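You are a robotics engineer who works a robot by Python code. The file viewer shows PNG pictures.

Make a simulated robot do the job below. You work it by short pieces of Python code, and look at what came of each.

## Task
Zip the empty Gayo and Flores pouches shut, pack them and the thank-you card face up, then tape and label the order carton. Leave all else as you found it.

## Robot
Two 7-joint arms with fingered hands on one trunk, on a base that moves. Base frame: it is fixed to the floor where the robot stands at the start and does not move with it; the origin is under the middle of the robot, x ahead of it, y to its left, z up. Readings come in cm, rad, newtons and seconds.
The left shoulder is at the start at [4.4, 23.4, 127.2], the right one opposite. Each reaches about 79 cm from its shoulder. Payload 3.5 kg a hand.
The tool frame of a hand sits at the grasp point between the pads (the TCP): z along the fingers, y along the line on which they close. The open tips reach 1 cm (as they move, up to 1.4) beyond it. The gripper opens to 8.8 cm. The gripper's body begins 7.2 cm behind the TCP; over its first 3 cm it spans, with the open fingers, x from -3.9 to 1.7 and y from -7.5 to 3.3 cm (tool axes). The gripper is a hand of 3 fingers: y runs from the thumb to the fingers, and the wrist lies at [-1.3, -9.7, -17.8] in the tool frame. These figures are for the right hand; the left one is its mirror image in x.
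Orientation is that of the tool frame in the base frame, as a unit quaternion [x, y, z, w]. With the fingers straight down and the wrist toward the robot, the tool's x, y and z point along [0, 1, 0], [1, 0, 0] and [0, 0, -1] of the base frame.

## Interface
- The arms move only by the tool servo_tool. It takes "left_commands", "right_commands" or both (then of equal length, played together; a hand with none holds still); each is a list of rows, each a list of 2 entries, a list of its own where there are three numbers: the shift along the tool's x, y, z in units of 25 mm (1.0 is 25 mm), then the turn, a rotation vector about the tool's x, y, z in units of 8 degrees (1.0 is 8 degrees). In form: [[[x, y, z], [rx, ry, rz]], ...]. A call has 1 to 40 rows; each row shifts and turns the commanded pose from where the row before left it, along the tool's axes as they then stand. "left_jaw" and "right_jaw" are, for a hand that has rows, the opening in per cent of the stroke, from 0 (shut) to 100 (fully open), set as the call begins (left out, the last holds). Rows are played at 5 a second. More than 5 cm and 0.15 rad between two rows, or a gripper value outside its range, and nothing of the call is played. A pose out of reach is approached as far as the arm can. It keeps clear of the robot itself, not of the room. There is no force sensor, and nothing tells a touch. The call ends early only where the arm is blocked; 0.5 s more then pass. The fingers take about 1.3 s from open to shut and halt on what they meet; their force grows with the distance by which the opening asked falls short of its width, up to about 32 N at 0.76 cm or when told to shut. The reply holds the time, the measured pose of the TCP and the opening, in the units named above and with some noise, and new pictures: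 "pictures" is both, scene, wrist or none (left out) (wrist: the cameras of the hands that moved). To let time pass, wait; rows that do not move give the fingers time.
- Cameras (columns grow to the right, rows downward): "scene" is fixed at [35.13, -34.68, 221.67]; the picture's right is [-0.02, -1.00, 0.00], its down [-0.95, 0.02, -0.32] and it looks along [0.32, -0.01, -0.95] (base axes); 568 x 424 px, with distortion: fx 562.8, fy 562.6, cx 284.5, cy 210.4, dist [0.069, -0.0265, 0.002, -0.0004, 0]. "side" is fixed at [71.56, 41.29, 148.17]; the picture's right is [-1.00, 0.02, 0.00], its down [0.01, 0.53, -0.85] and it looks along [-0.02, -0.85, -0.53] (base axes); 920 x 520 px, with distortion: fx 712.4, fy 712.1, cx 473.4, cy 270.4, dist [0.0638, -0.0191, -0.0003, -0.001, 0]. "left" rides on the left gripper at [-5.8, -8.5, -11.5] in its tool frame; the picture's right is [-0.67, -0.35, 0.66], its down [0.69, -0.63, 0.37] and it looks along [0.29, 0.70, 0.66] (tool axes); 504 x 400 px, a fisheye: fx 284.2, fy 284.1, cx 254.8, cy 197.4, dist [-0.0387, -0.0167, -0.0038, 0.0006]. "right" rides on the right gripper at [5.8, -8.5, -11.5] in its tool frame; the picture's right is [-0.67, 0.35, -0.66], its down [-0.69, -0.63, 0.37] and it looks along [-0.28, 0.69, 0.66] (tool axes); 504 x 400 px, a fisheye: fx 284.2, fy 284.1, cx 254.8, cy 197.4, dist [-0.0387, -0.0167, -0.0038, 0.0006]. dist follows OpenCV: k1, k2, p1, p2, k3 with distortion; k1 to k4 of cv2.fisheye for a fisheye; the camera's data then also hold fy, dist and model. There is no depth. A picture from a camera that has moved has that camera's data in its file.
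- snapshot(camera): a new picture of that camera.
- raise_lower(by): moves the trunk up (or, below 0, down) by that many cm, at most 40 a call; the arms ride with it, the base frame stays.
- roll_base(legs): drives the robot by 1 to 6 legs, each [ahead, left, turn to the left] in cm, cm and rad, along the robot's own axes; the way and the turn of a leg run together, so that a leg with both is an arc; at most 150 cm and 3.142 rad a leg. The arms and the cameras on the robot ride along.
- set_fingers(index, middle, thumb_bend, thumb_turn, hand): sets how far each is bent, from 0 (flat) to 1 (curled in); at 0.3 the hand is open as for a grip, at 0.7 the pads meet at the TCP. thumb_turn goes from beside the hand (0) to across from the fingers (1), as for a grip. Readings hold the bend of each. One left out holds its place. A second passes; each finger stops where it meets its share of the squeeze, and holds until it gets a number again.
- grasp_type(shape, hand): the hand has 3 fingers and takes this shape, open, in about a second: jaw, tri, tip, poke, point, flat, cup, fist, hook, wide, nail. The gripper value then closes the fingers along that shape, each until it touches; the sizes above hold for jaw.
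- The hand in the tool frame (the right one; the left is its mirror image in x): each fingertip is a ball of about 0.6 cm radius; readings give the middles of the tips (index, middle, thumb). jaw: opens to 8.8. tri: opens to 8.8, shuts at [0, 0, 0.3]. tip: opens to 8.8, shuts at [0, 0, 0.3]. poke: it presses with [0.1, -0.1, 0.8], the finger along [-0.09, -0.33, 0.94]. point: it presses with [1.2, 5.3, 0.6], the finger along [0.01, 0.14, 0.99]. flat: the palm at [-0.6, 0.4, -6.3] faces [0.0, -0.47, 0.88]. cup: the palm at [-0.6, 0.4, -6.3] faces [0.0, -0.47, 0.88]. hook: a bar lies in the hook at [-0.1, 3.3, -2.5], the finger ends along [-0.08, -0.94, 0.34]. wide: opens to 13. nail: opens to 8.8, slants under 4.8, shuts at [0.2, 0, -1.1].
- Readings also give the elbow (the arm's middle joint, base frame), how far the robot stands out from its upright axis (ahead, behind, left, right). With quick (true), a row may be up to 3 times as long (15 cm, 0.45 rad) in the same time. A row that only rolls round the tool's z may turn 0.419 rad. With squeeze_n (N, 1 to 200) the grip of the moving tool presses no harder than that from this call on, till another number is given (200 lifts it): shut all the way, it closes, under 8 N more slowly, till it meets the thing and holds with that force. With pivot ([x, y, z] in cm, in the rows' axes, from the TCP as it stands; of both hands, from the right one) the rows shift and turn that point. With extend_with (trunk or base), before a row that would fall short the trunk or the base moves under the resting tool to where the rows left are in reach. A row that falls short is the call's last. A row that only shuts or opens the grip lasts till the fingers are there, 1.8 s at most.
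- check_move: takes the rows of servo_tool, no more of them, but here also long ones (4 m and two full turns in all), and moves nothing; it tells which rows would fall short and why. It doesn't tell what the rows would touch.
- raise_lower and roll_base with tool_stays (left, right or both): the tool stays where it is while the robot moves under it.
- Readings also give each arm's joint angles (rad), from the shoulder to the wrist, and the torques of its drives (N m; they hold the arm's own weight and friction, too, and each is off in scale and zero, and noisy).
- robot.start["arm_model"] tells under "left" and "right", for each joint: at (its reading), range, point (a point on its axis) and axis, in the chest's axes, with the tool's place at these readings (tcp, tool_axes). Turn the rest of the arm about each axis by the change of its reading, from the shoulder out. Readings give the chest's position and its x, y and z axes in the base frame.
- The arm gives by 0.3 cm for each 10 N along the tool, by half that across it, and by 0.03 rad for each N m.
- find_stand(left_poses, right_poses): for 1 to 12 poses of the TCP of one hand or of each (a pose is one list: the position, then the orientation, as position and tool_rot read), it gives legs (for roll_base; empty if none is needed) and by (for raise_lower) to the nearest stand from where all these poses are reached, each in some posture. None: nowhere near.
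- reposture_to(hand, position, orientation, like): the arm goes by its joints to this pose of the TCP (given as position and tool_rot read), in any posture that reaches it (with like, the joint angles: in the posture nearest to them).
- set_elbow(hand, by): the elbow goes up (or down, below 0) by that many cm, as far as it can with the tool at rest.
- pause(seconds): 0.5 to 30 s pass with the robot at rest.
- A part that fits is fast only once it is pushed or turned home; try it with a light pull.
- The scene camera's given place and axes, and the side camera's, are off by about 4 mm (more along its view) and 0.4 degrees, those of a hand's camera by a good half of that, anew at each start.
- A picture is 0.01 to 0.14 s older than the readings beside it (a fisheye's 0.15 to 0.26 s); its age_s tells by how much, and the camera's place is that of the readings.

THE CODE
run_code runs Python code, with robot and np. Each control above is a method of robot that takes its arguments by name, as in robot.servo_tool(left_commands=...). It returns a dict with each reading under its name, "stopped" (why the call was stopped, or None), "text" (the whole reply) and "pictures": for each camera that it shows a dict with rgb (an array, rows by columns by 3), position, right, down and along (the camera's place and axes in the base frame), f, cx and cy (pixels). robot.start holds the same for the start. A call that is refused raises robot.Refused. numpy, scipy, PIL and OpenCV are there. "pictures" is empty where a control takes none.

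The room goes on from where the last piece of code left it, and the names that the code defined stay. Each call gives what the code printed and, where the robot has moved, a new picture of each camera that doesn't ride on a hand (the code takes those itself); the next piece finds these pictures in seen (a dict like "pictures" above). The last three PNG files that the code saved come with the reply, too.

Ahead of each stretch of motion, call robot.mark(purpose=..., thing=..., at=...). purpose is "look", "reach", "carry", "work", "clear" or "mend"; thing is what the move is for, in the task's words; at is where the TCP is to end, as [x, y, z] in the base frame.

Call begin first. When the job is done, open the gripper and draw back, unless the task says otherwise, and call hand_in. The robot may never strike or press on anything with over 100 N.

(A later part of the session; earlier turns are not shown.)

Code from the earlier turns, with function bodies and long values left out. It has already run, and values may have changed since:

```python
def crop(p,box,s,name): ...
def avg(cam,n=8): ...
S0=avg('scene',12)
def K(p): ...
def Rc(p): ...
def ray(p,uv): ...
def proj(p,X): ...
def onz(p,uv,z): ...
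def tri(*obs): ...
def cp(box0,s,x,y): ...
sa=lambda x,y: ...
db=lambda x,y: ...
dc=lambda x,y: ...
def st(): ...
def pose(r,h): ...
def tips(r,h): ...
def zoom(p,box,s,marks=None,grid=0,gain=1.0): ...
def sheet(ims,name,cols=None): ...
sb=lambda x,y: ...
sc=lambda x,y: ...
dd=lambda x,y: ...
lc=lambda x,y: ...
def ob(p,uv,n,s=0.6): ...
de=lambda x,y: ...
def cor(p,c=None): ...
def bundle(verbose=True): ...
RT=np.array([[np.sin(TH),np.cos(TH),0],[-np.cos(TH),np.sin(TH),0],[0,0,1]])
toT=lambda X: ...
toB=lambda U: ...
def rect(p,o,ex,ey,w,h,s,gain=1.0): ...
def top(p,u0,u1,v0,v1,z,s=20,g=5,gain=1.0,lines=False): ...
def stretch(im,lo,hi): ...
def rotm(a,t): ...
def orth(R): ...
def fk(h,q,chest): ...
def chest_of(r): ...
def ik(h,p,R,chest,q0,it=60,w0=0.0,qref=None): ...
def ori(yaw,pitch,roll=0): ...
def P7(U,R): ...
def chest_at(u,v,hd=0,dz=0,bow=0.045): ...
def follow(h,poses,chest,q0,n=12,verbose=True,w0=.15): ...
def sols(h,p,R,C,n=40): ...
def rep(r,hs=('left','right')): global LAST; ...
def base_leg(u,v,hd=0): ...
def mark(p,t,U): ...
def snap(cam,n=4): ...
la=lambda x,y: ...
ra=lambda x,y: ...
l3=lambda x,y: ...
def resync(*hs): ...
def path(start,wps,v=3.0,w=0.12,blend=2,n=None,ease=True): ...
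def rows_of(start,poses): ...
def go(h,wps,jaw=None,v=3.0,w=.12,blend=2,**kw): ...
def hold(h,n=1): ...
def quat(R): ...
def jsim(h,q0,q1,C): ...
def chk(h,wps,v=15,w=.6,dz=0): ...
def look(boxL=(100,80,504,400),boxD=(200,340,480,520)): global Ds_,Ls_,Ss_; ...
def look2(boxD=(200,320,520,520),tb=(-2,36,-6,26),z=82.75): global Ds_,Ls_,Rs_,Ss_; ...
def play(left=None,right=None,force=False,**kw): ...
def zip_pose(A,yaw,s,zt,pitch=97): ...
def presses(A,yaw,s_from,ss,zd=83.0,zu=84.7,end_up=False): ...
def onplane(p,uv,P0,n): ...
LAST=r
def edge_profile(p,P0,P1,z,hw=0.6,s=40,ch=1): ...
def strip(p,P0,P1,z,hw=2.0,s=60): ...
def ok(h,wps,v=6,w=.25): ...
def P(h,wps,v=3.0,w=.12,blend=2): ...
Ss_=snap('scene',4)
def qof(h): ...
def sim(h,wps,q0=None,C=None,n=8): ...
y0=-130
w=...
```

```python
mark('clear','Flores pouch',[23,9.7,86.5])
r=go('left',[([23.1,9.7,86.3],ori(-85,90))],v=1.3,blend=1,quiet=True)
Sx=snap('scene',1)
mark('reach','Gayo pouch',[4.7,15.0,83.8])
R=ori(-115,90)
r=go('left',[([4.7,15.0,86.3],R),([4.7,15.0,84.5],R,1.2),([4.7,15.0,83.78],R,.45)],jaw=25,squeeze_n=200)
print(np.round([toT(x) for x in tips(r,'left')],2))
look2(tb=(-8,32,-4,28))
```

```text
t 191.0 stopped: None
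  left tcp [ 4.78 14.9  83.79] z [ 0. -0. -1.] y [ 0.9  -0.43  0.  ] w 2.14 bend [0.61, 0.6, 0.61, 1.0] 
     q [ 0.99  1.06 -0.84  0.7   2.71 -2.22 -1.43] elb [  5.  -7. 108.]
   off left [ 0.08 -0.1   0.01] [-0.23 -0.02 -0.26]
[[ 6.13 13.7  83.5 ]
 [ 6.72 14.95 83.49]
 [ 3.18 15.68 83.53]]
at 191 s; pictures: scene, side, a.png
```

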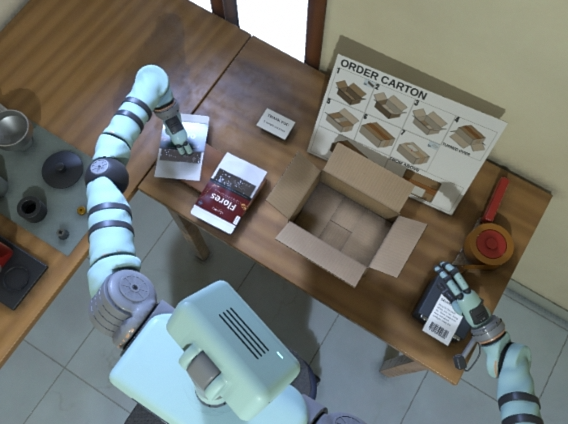

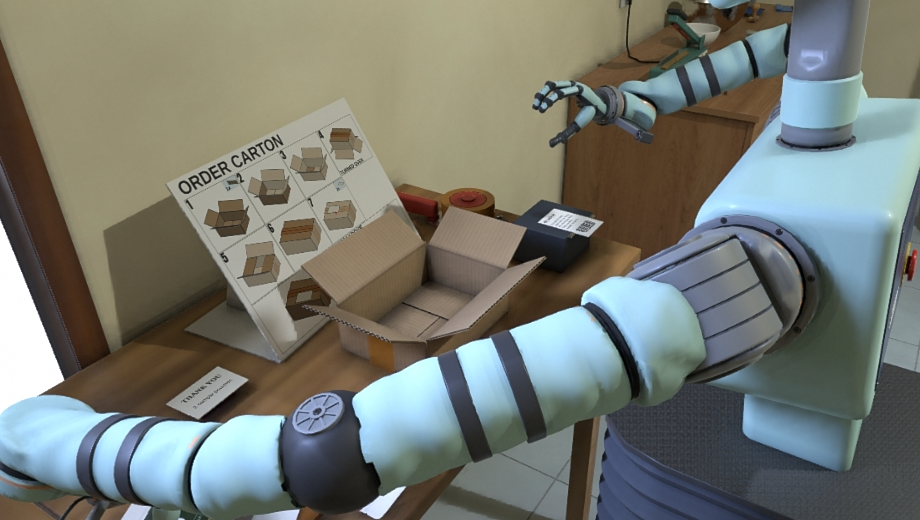

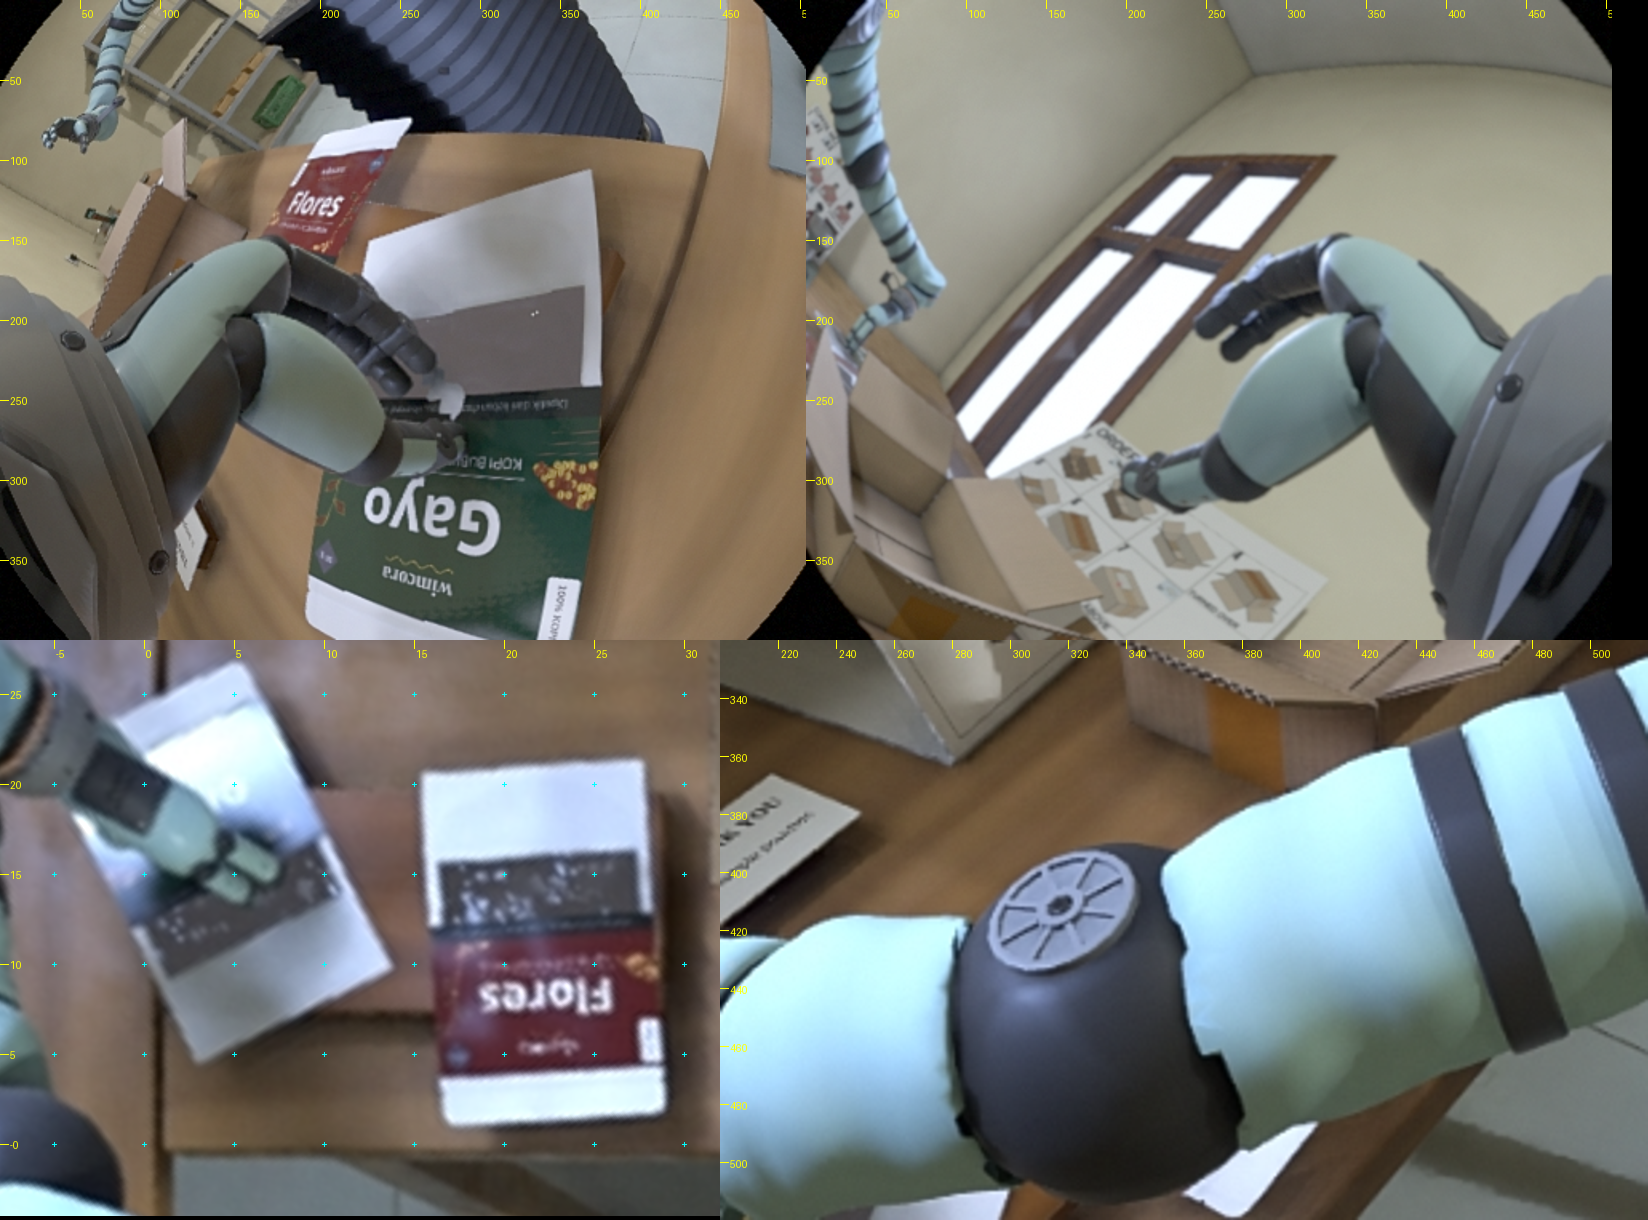

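```python
mark('work','Gayo pouch',[8,12.2,83.8])
r=go('left',[([4.6,13.8,83.72],ori(-90,90)),([4.6,13.2,83.72],ori(-35,90))],v=.8,w=.1)
print(np.round([toT(x) for x in tips(r,'left')],2))
look2(tb=(-8,32,-4,28))
```

```text
t 195.0 stopped: None
  left tcp [ 4.73 13.31 83.82] z [ 0. -0. -1.] y [0.57 0.82 0.  ] w 1.55 bend [0.65, 0.63, 0.64, 1.0] 
     q [ 0.41  1.52 -0.65  1.56  2.2  -0.75 -0.58] elb [ -3. -21. 113.]
   off left [0.13 0.11 0.1 ] [-0.08 -0.24  0.04]
[[ 5.73 14.11 83.6 ]
 [ 4.71 14.92 83.45]
 [ 4.16 12.57 83.62]]
at 197 s; pictures: scene, side, a.png
```

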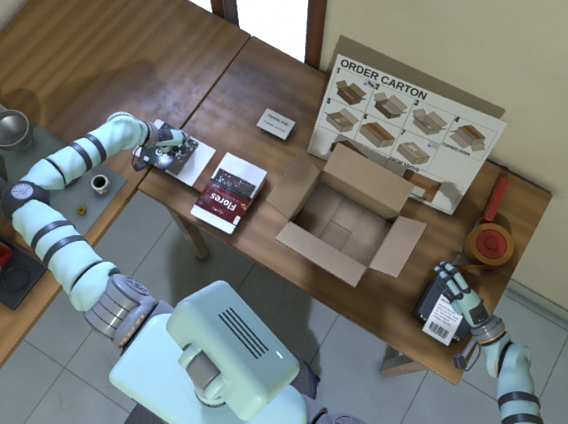

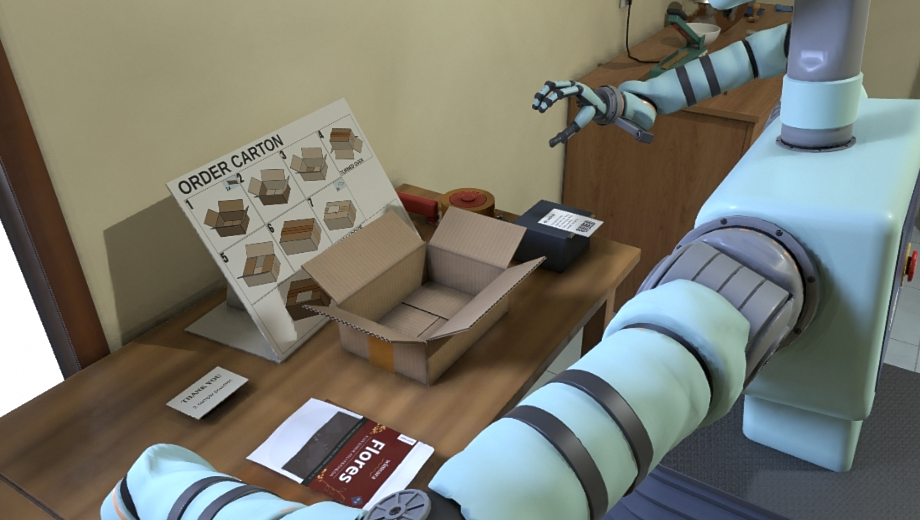

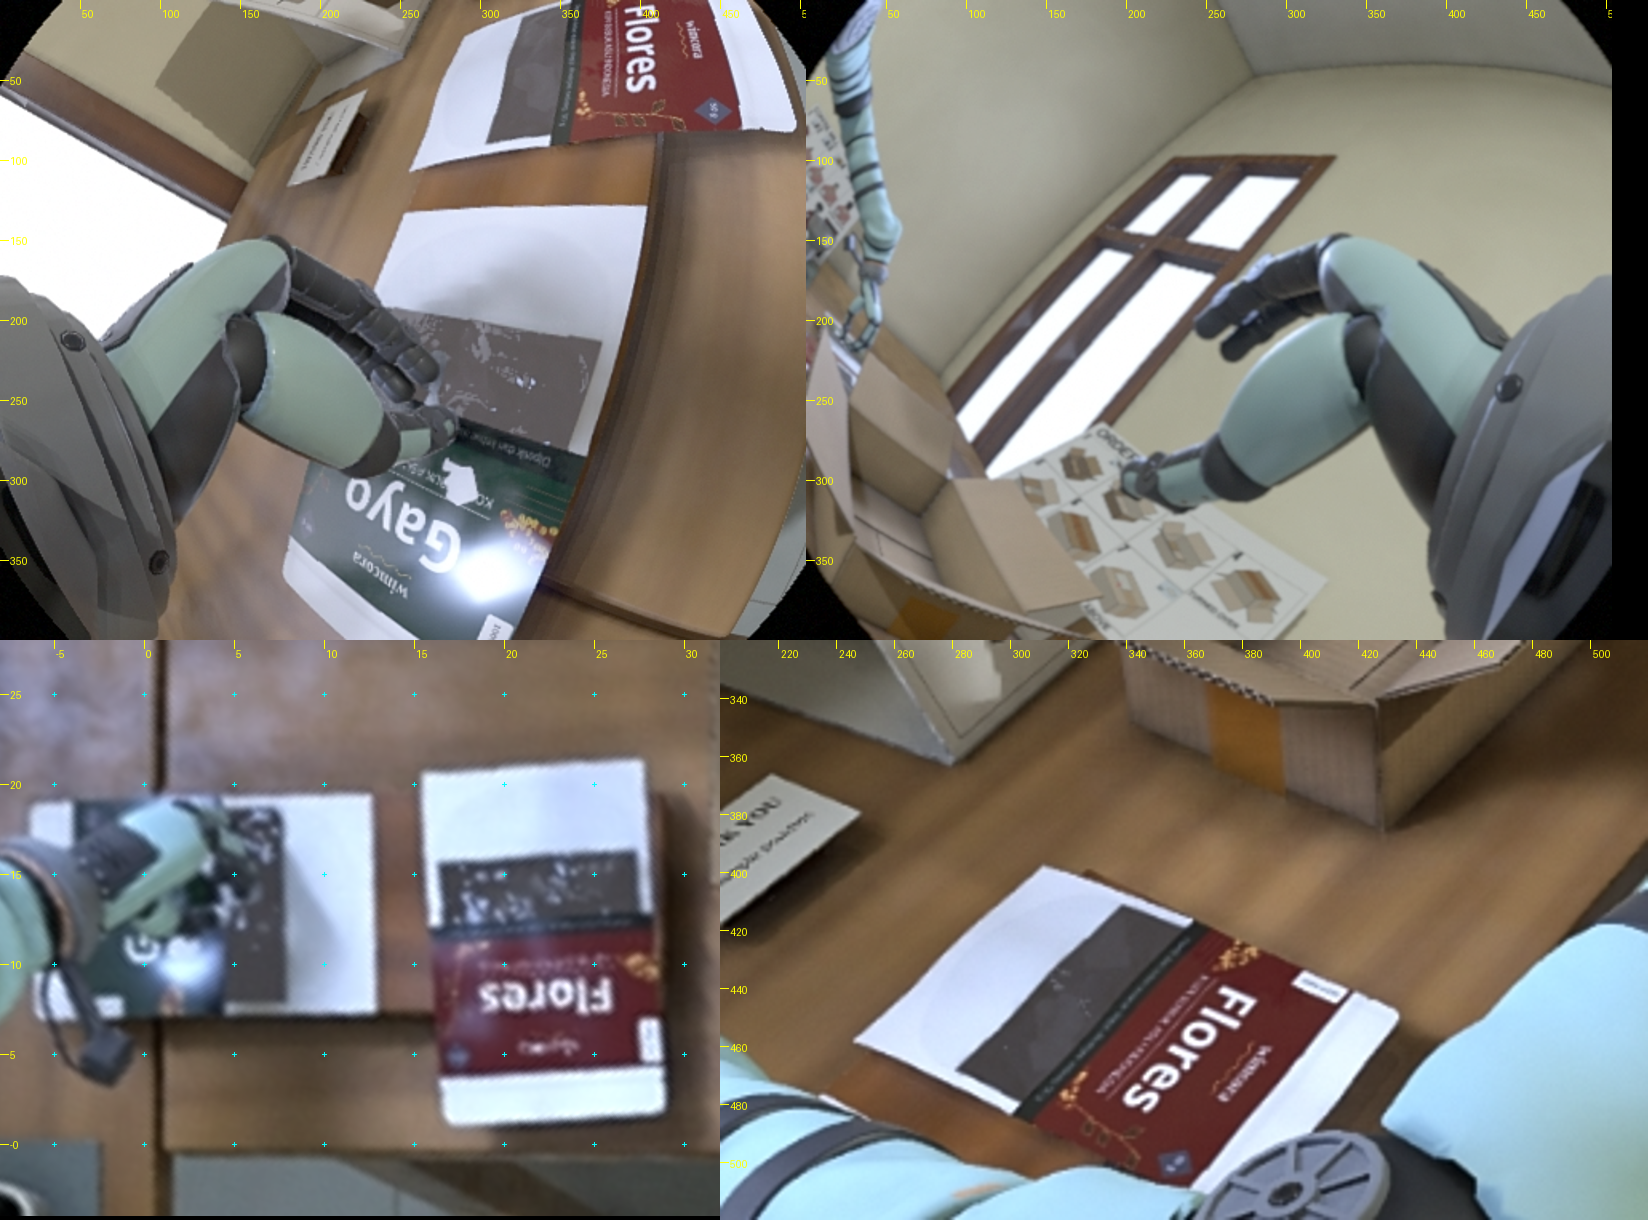

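```python
w=[([4.9,13.2,83.74],ori(20,90)),([7.2,12.9,83.74],ori(62,90))]
print(ok('left',w+[([7.2,12.9,83.74],ori(80,90))]))
r=go('left',w,v=.8,w=.1,jaw=30)
print(np.round([toT(x) for x in tips(r,'left')],2))
look2(tb=(-8,32,-4,28))
```

```text
(True, [4, 7, 9], 'every row is in reach')
t 203.5 stopped: None
  left tcp [ 7.22 12.97 83.7 ] z [-0.  0. -1.] y [-0.88  0.47  0.  ] w 2.8 bend [0.58, 0.58, 0.57, 1.0] 
     q [ 0.62  1.32 -0.76  1.92  1.24 -1.85  2.46] elb [ -1. -16. 108.]
   off left [ 0.02  0.07 -0.04] [0.11 0.01 0.07]
[[ 5.79 14.22 83.39]
 [ 5.13 13.13 83.43]
 [ 8.97 12.11 83.49]]
at 204 s; pictures: scene, side, a.png
```

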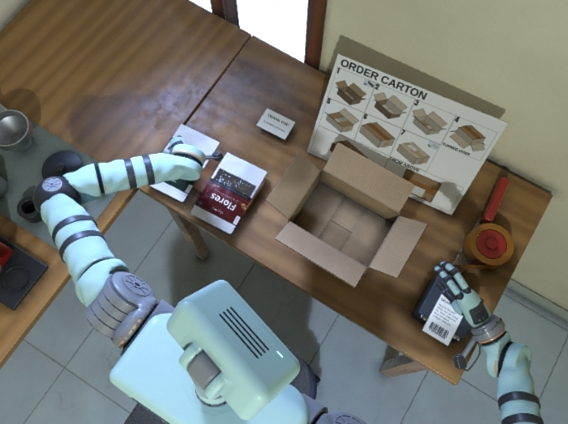

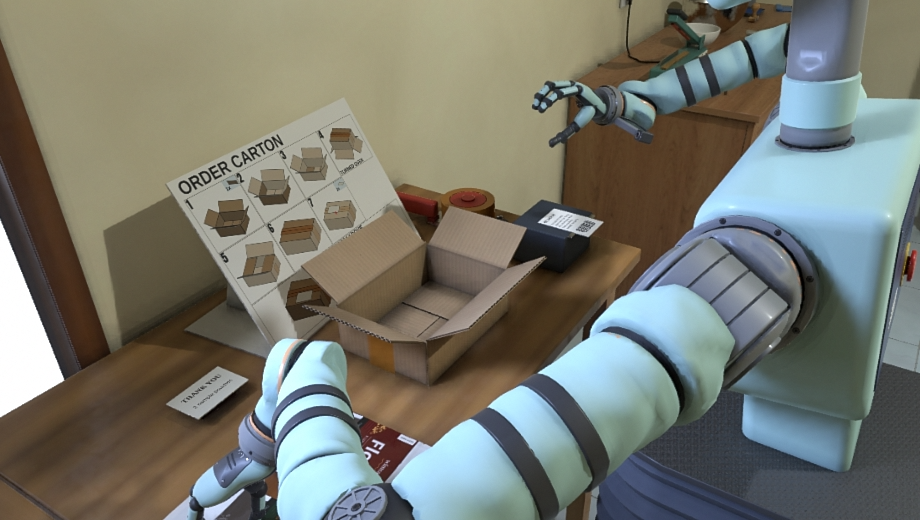

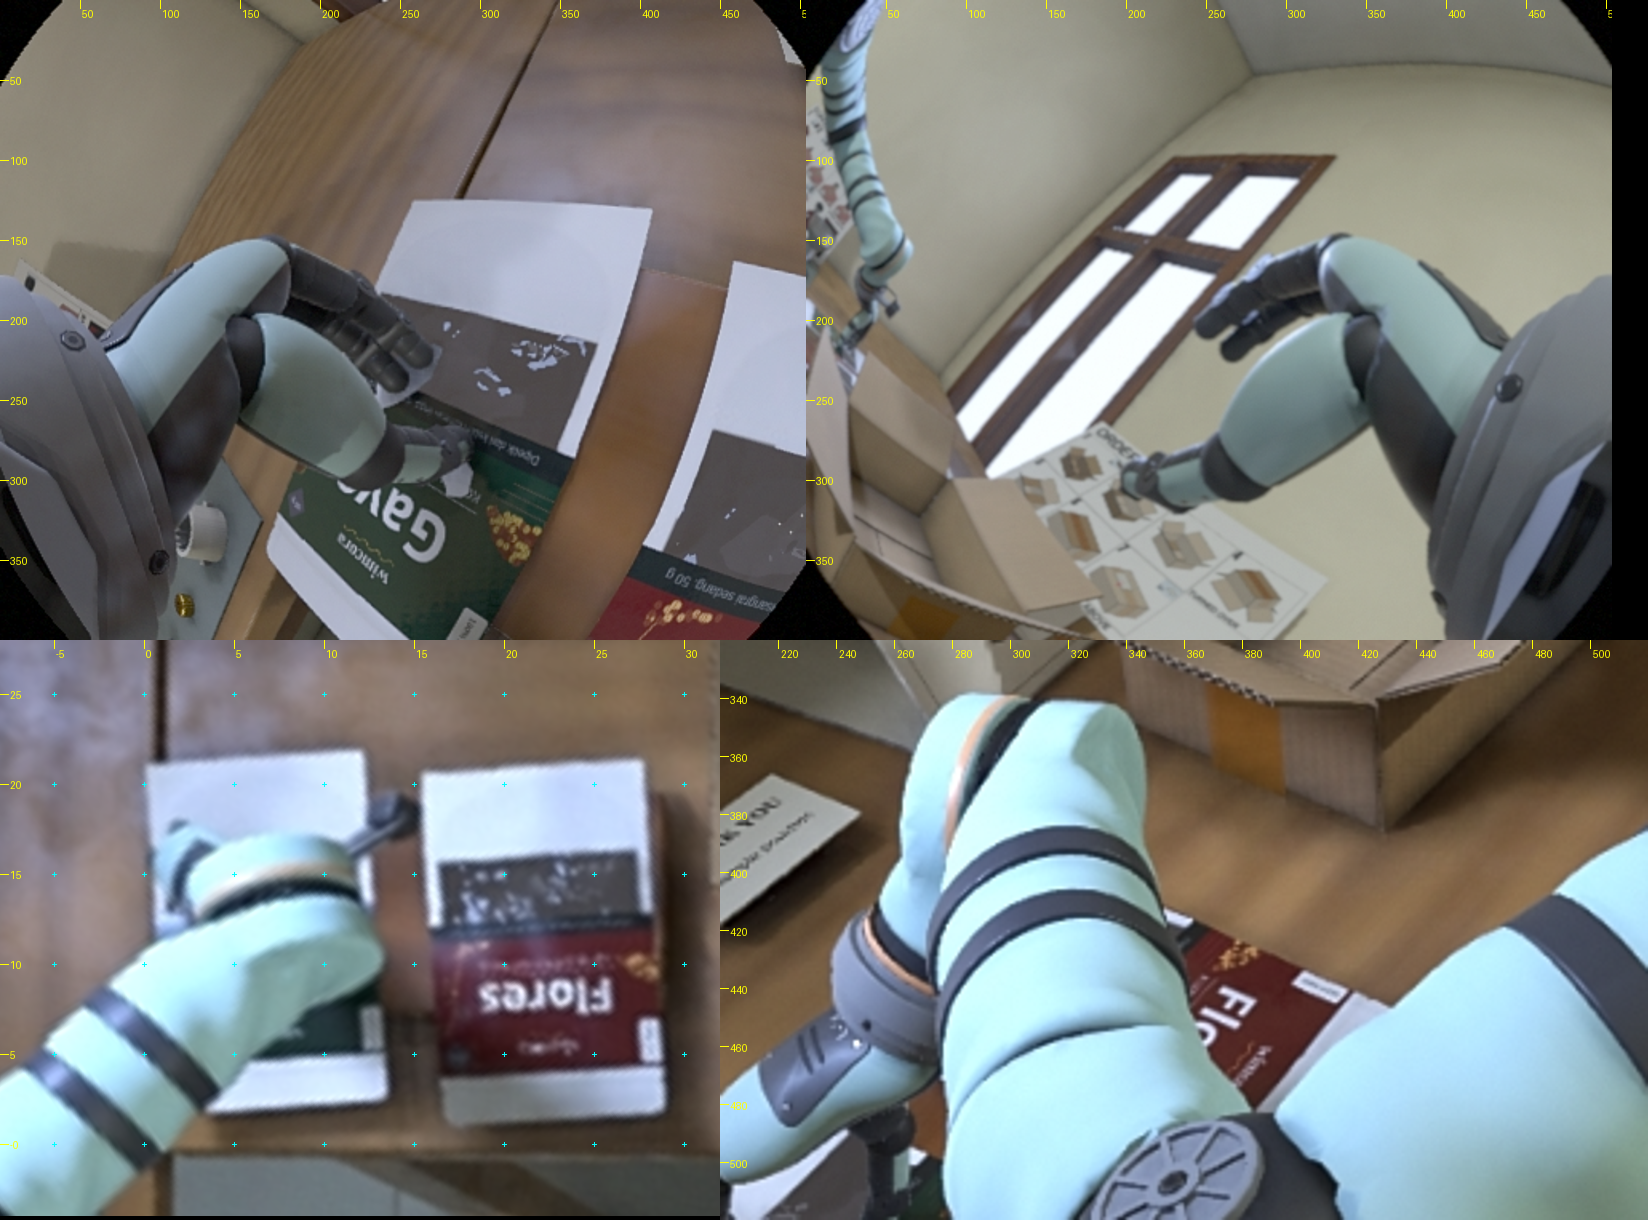

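```python
tail=[([5,4,88],ori(4,14)),([3,-1,84],ori(4,12)),([2,4.3,83],ori(4,12)),([14,4.3,83],ori(4,12)),([28,4.3,83],ori(4,12))]
for mid in ([([7,9,90],ori(25,60))],[([7,9,90],ori(0,75)),([6,6,90],ori(-20,40))],[([7,9,90],ori(40,50))],[([7,9,90],ori(-10,80)),([6,6,90],ori(-45,40))]):
    w=[([7.2,12.9,86.5],ori(62,90))]+mid+tail
    print(ok('left',w)); _=sim('left',w)
```

```text
(True, [1, 5, 9, 11, 12, 14, 17], 'every row is in reach')
[ 7. 13. 86.] [ 0.6   1.33 -0.67  1.95  1.31 -1.94  2.45] err 0.0/0.0 step 0.02 min6 1.87 elb [ -1. -16. 109.] wr [ 15.   7. 104.]
[ 7  9 90] [-0.21  1.37 -0.15  2.31  0.23 -1.3   2.  ] err 0.0/0.0 step 0.16 min6 1.30 elb [ -3. -30. 108.] wr [ 13.  -7. 101.]
[ 5  4 88] [-0.43  1.04 -0.26  1.81 -1.6  -1.26  2.97] err 4.7/4.7 step 0.50 min6 0.45 elb [  1. -38. 101.] wr [  5. -16.  83.]
[ 3 -1 84] [-0.44  1.05 -0.4   1.64 -1.56 -1.56  2.97] err 10.0/10.0 step 0.07 min6 1.32 elb [  1. -38. 101.] wr [  3. -21.  79.]
[ 2.  4. 83.] [-0.26  1.03 -0.45  1.51 -1.56 -1.48  2.97] err 10.0/10.0 step 0.02 min6 1.48 elb [  1. -34.  99.] wr [  2. -15.  78.]
[14.  4. 83.] [-0.22  0.91 -0.59  1.76 -1.55 -1.45  2.97] err 1.1/8.8 step 0.04 min6 1.45 elb [  4. -34.  96.] wr [ 14. -15.  77.]
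[28.  4. 83.] [-0.09  0.69 -0.83  1.85 -1.54 -1.46  2.64] err 0.0/0.0 step 0.05 min6 1.45 elb [  9. -32.  90.] wr [ 28. -15.  77.]
(True, [1, 6, 9, 12, 14, 15, 17, 20], 'every row is in reach')
[ 7. 13. 86.] [ 0.6   1.33 -0.67  1.95  1.31 -1.94  2.45] err 0.0/0.0 step 0.02 min6 1.87 elb [ -1. -16. 109.] wr [ 15.   7. 104.]
[ 7  9 90] [-0.2   1.99 -0.35  2.15 -0.03 -0.47  2.19] err 0.0/0.0 step 0.46 min6 0.47 elb [ -2. -24. 125.] wr [  6.  -5. 105.]
[ 6  6 90] [-0.02  1.82 -0.91  1.92 -1.4  -1.21  2.97] err 12.2/12.2 step 0.38 min6 0.49 elb [ -3. -26. 120.] wr [ -2. -12.  94.]
[ 5  4 88] [-0.41  1.07 -0.3   1.81 -1.56 -1.3   2.97] err 4.7/10.7 step 0.23 min6 1.12 elb [  1. -37. 102.] wr [  5. -16.  83.]
[ 3 -1 84] [-0.44  1.05 -0.4   1.64 -1.56 -1.56  2.97] err 10.0/10.0 step 0.03 min6 1.33 elb [  1. -38. 101.] wr [  3. -21.  79.]
[ 2.  4. 83.] [-0.26  1.03 -0.45  1.51 -1.56 -1.48  2.97] err 10.0/10.0 step 0.02 min6 1.48 elb [  1. -34.  99.] wr [  2. -15.  78.]
[14.  4. 83.] [-0.22  0.91 -0.59  1.76 -1.55 -1.45  2.97] err 1.1/8.8 step 0.04 min6 1.45 elb [  4. -34.  96.] wr [ 14. -15.  77.]
[28.  4. 83.] [-0.09  0.69 -0.83  1.85 -1.54 -1.46  2.64] err 0.0/0.0 step 0.05 min6 1.45 elb [  9. -32.  90.] wr [ 28. -15.  77.]
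(True, [1, 5, 9, 11, 12, 14, 17], 'every row is in reach')
[ 7. 13. 86.] [ 0.6   1.33 -0.67  1.95  1.31 -1.94  2.45] err 0.0/0.0 step 0.02 min6 1.87 elb [ -1. -16. 109.] wr [ 15.   7. 104.]
[ 7  9 90] [-0.07  1.05 -0.27  2.3   0.06 -1.72  2.06] err 0.0/0.0 step 0.19 min6 1.72 elb [  1. -29.  99.] wr [18. -6. 97.]
[ 5  4 88] [-0.42  1.05 -0.27  1.81 -1.59 -1.26  2.97] err 4.7/4.7 step 0.30 min6 0.90 elb [  1. -38. 101.] wr [  5. -16.  83.]
[ 3 -1 84] [-0.44  1.05 -0.4   1.64 -1.56 -1.56  2.97] err 10.0/10.0 step 0.06 min6 1.32 elb [  1. -38. 101.] wr [  3. -21.  79.]
[ 2.  4. 83.] [-0.26  1.03 -0.45  1.51 -1.56 -1.48  2.97] err 10.0/10.0 step 0.02 min6 1.48 elb [  1. -34.  99.] wr [  2. -15.  78.]
[14.  4. 83.] [-0.22  0.91 -0.59  1.76 -1.55 -1.45  2.97] err 1.1/8.8 step 0.04 min6 1.45 elb [  4. -34.  96.] wr [ 14. -15.  77.]
[28.  4. 83.] [-0.09  0.69 -0.83  1.85 -1.54 -1.46  2.64] err 0.0/0.0 step 0.05 min6 1.45 elb [  9. -32.  90.] wr [ 28. -15.  77.]
(True, [1, 7, 11, 15, 17, 18, 20, 23], 'every row is in reach')
[ 7. 13. 86.] [ 0.6   1.33 -0.67  1.95  1.31 -1.94  2.45] err 0.0/0.0 step 0.02 min6 1.87 elb [ -1. -16. 109.] wr [ 15.   7. 104.]
[ 7  9 90] [-0.03  1.97 -0.47  2.06  0.28 -0.18  1.63] err 0.0/0.0 step 0.32 min6 0.18 elb [ -2. -24. 125.] wr [  4.  -3. 106.]
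[ 6  6 90] [ 0.63  1.79 -1.51  1.63 -1.88 -1.43  2.97] err 24.8/24.8 step 1.34 min6 0.14 elb [ -3. -23. 119.] wr [-8. -7. 96.]
[ 5  4 88] [-0.41  1.09 -0.32  1.81 -1.53 -1.32  2.97] err 4.7/21.5 step 0.37 min6 1.32 elb [  0. -37. 102.] wr [  5. -16.  83.]
[ 3 -1 84] [-0.44  1.05 -0.4   1.64 -1.56 -1.56  2.97] err 10.0/10.0 step 0.03 min6 1.34 elb [  1. -38. 101.] wr [  3. -21.  79.]
[ 2.  4. 83.] [-0.26  1.03 -0.45  1.51 -1.56 -1.48  2.97] err 10.0/10.0 step 0.02 min6 1.48 elb [  1. -34.  99.] wr [  2. -15.  78.]
[14.  4. 83.] [-0.22  0.91 -0.59  1.76 -1.55 -1.45  2.97] err 1.1/8.8 step 0.04 min6 1.45 elb [  4. -34.  96.] wr [ 14. -15.  77.]
[28.  4. 83.] [-0.09  0.69 -0.83  1.85 -1.54 -1.46  2.64] err 0.0/0.0 step 0.05 min6 1.45 elb [  9. -32.  90.] wr [ 28. -15.  77.]
at 204 s; pictures: scene, side
```

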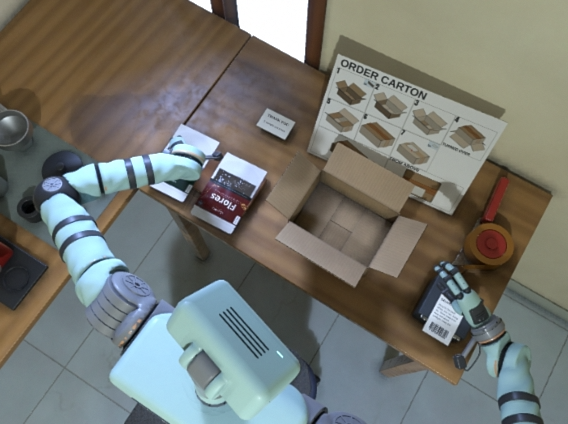

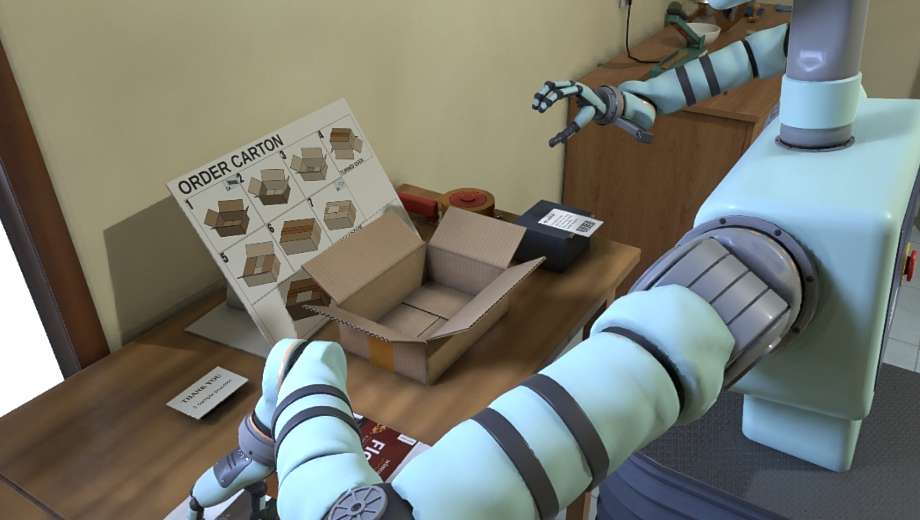

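```python
sheet([top(S0,-30,25,-50,15,79.85,13),top(Ss_,-30,25,-50,15,79.85,13)],'a.png')
```

```text
at 204 s; pictures: a.png
```

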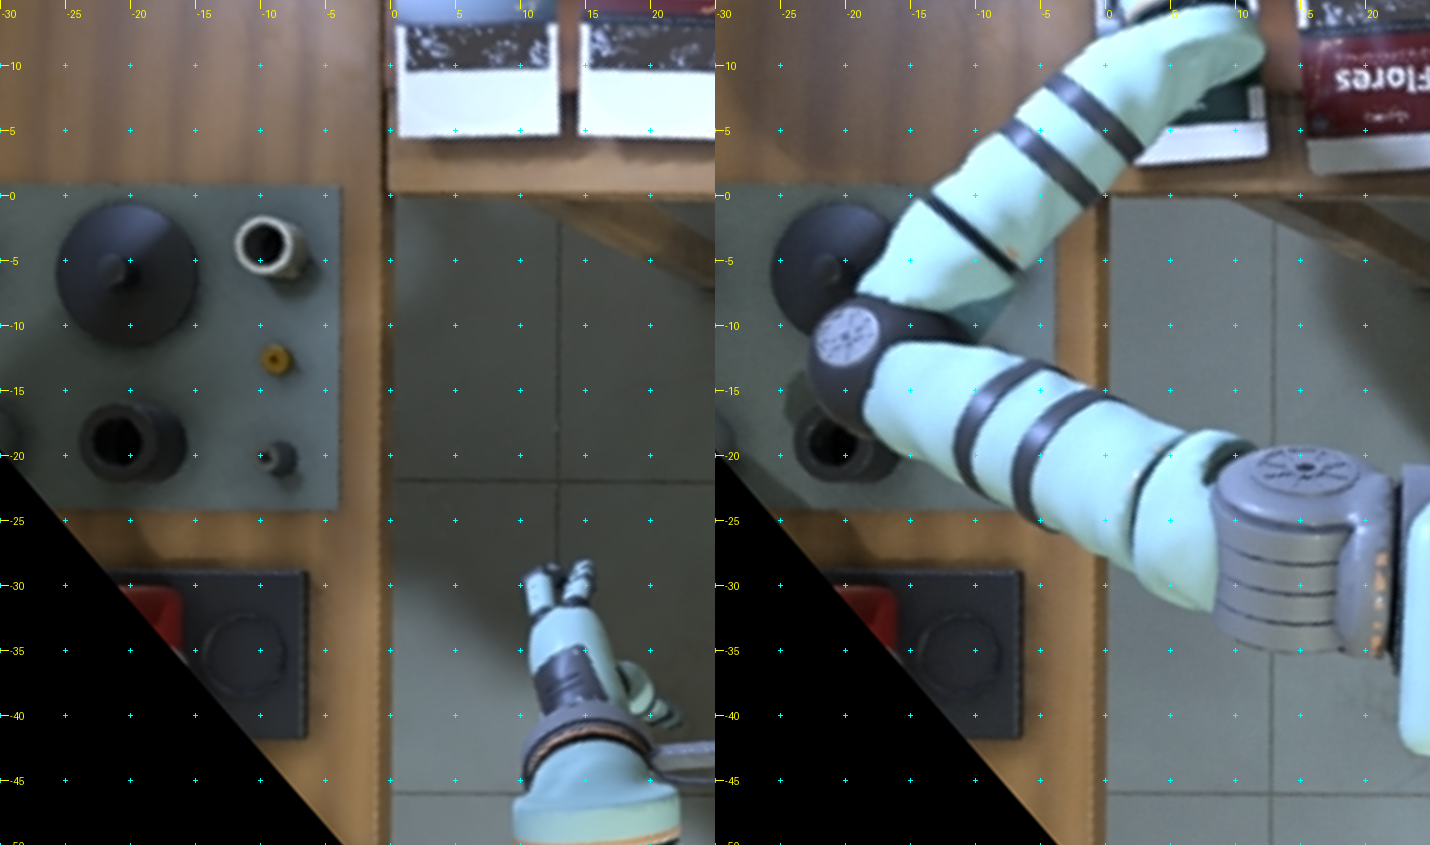

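```python
r=go('left',[([8.1,12.5,83.74],ori(71,90))],v=.6,w=.08,blend=1,quiet=True)
mark('reach','Gayo pouch zip',[5,-1,84])
w=[([8.1,12.5,86.3],ori(71,90),1.3),([8,9,89.5],ori(35,55)),([7,2,87.3],ori(16,18))]
print(ok('left',w+[([5,-1,84],ori(15,12)),([4.5,2.8,83],ori(15,12))]))
r=go('left',w,v=2.5,w=.13)
Lm=snap('left',4)
look2(tb=(-8,32,-4,28))
print(toT(Lm['position']))
```

```text
(False, [1, 5, 8, 9, 10], 'left hand would fall short: row 9, 10 (row 9: joint 7 at its end (1 is at the shoulder); short by 1.6 cm and 0.035 rad; another posture of the arm reaches the last pose; with extend_with the robot looks for a place from which the rows are in reach)')
t 208.8 stopped: None
  left tcp [ 7.02  2.12 87.01] z [-0.26  0.91 -0.31] y [-0.09  0.3   0.95] w 2.46 bend [0.58, 0.58, 0.59, 1.0] 
     q [-0.18  1.31 -0.81  2.   -0.89 -1.84  3.01] elb [ -2. -31. 105.]
   off left [ 0.02  0.12 -0.29] [-0.13 -0.37  0.06]
[16.43 -9.29 82.58]
at 209 s; pictures: scene, side, a.png
```

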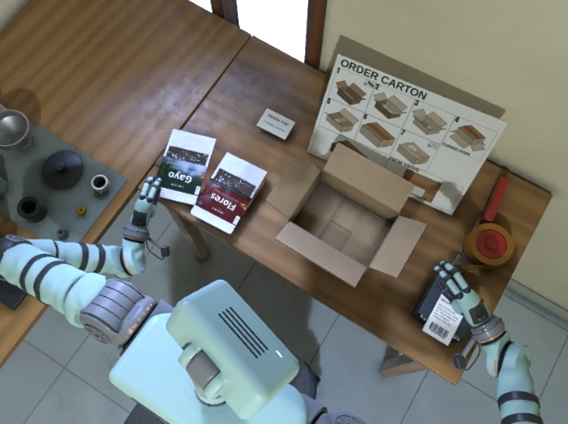

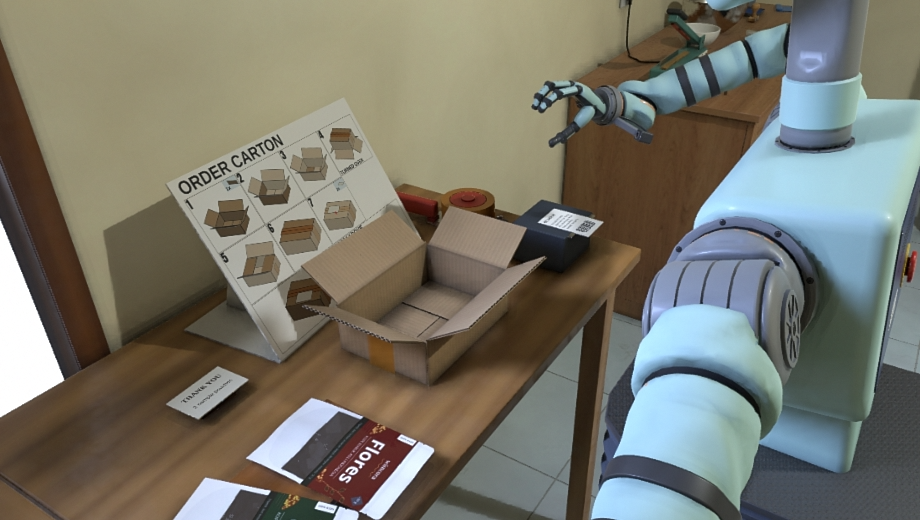

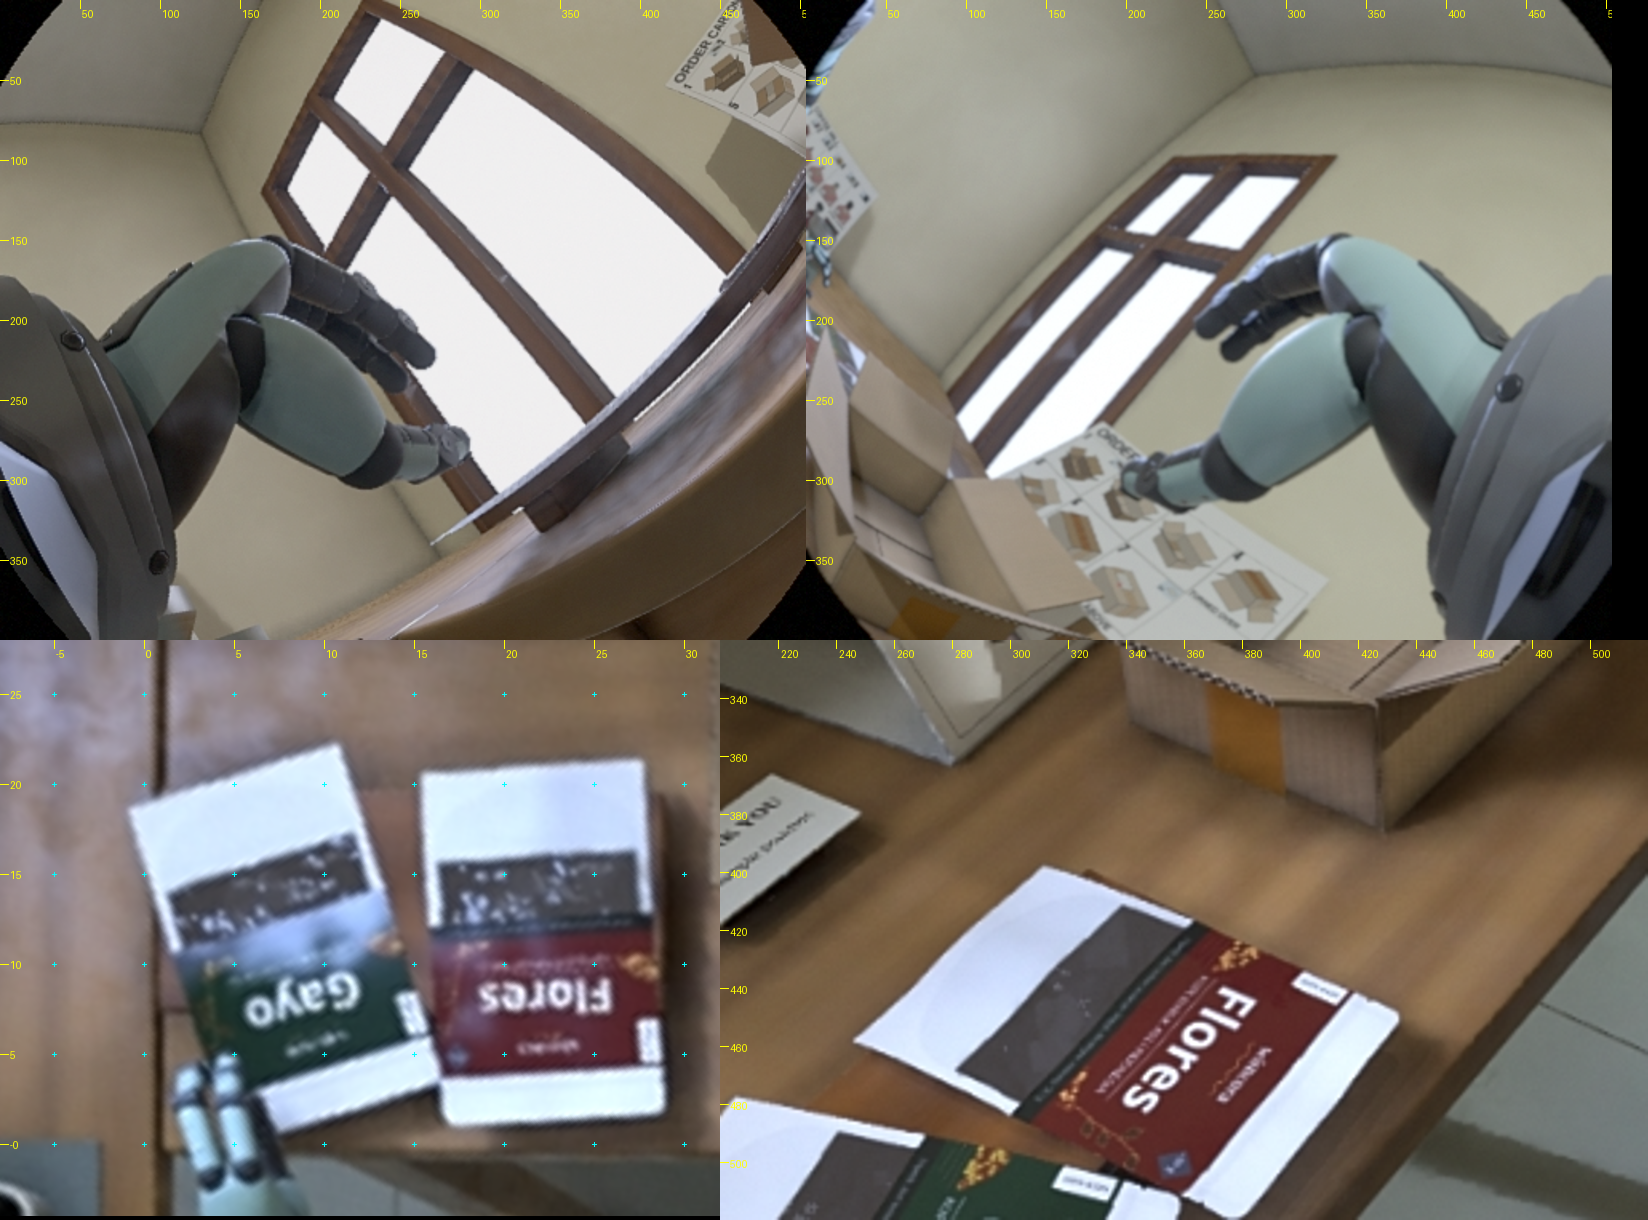

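```python
Lm=snap('left',16)
def front(p,u0,u1,z0,z1,v,s=50,gain=1.0,yaw=0):
    d=RT@np.array([np.cos(np.radians(yaw)),np.sin(np.radians(yaw)),0])
    return rect(p,toB([u0,v,z1]),d,np.array([0,0,-1.]),u1-u0,z1-z0,s,gain)
sheet([front(Lm,3,17.5,80.5,84.5,-0.5,110,1.3,17),front(Lm,15,29.5,80.5,84.5,1.1,110,1.3,3),zoom(Lm,(260,150,504,350),6,None,20,1.3)],'a.png',1)
```

```text
at 209 s; pictures: none, as the robot has not moved
```

View /workspace/a.png

```text
The path /workspace/a.png does not exist. Please provide a valid path.
```

```python
import os; print(os.getcwd(),os.listdir('.'))
sheet([front(Lm,3,17.5,80.5,84.5,-0.5,110,1.3,17),front(Lm,15,29.5,80.5,84.5,1.1,110,1.3,3)],'b.png',1)
zoom(Lm,(260,150,504,350),6,None,20,1.3).save('c.png')
```

```text
/workdir/runs/start0 ['now.json', '.link', '.new', 'a.png', '.mark', 'c.png', '.shown', 'printed.txt', 'pics', 'b.png']
at 209 s; pictures: b.png, c.png
```

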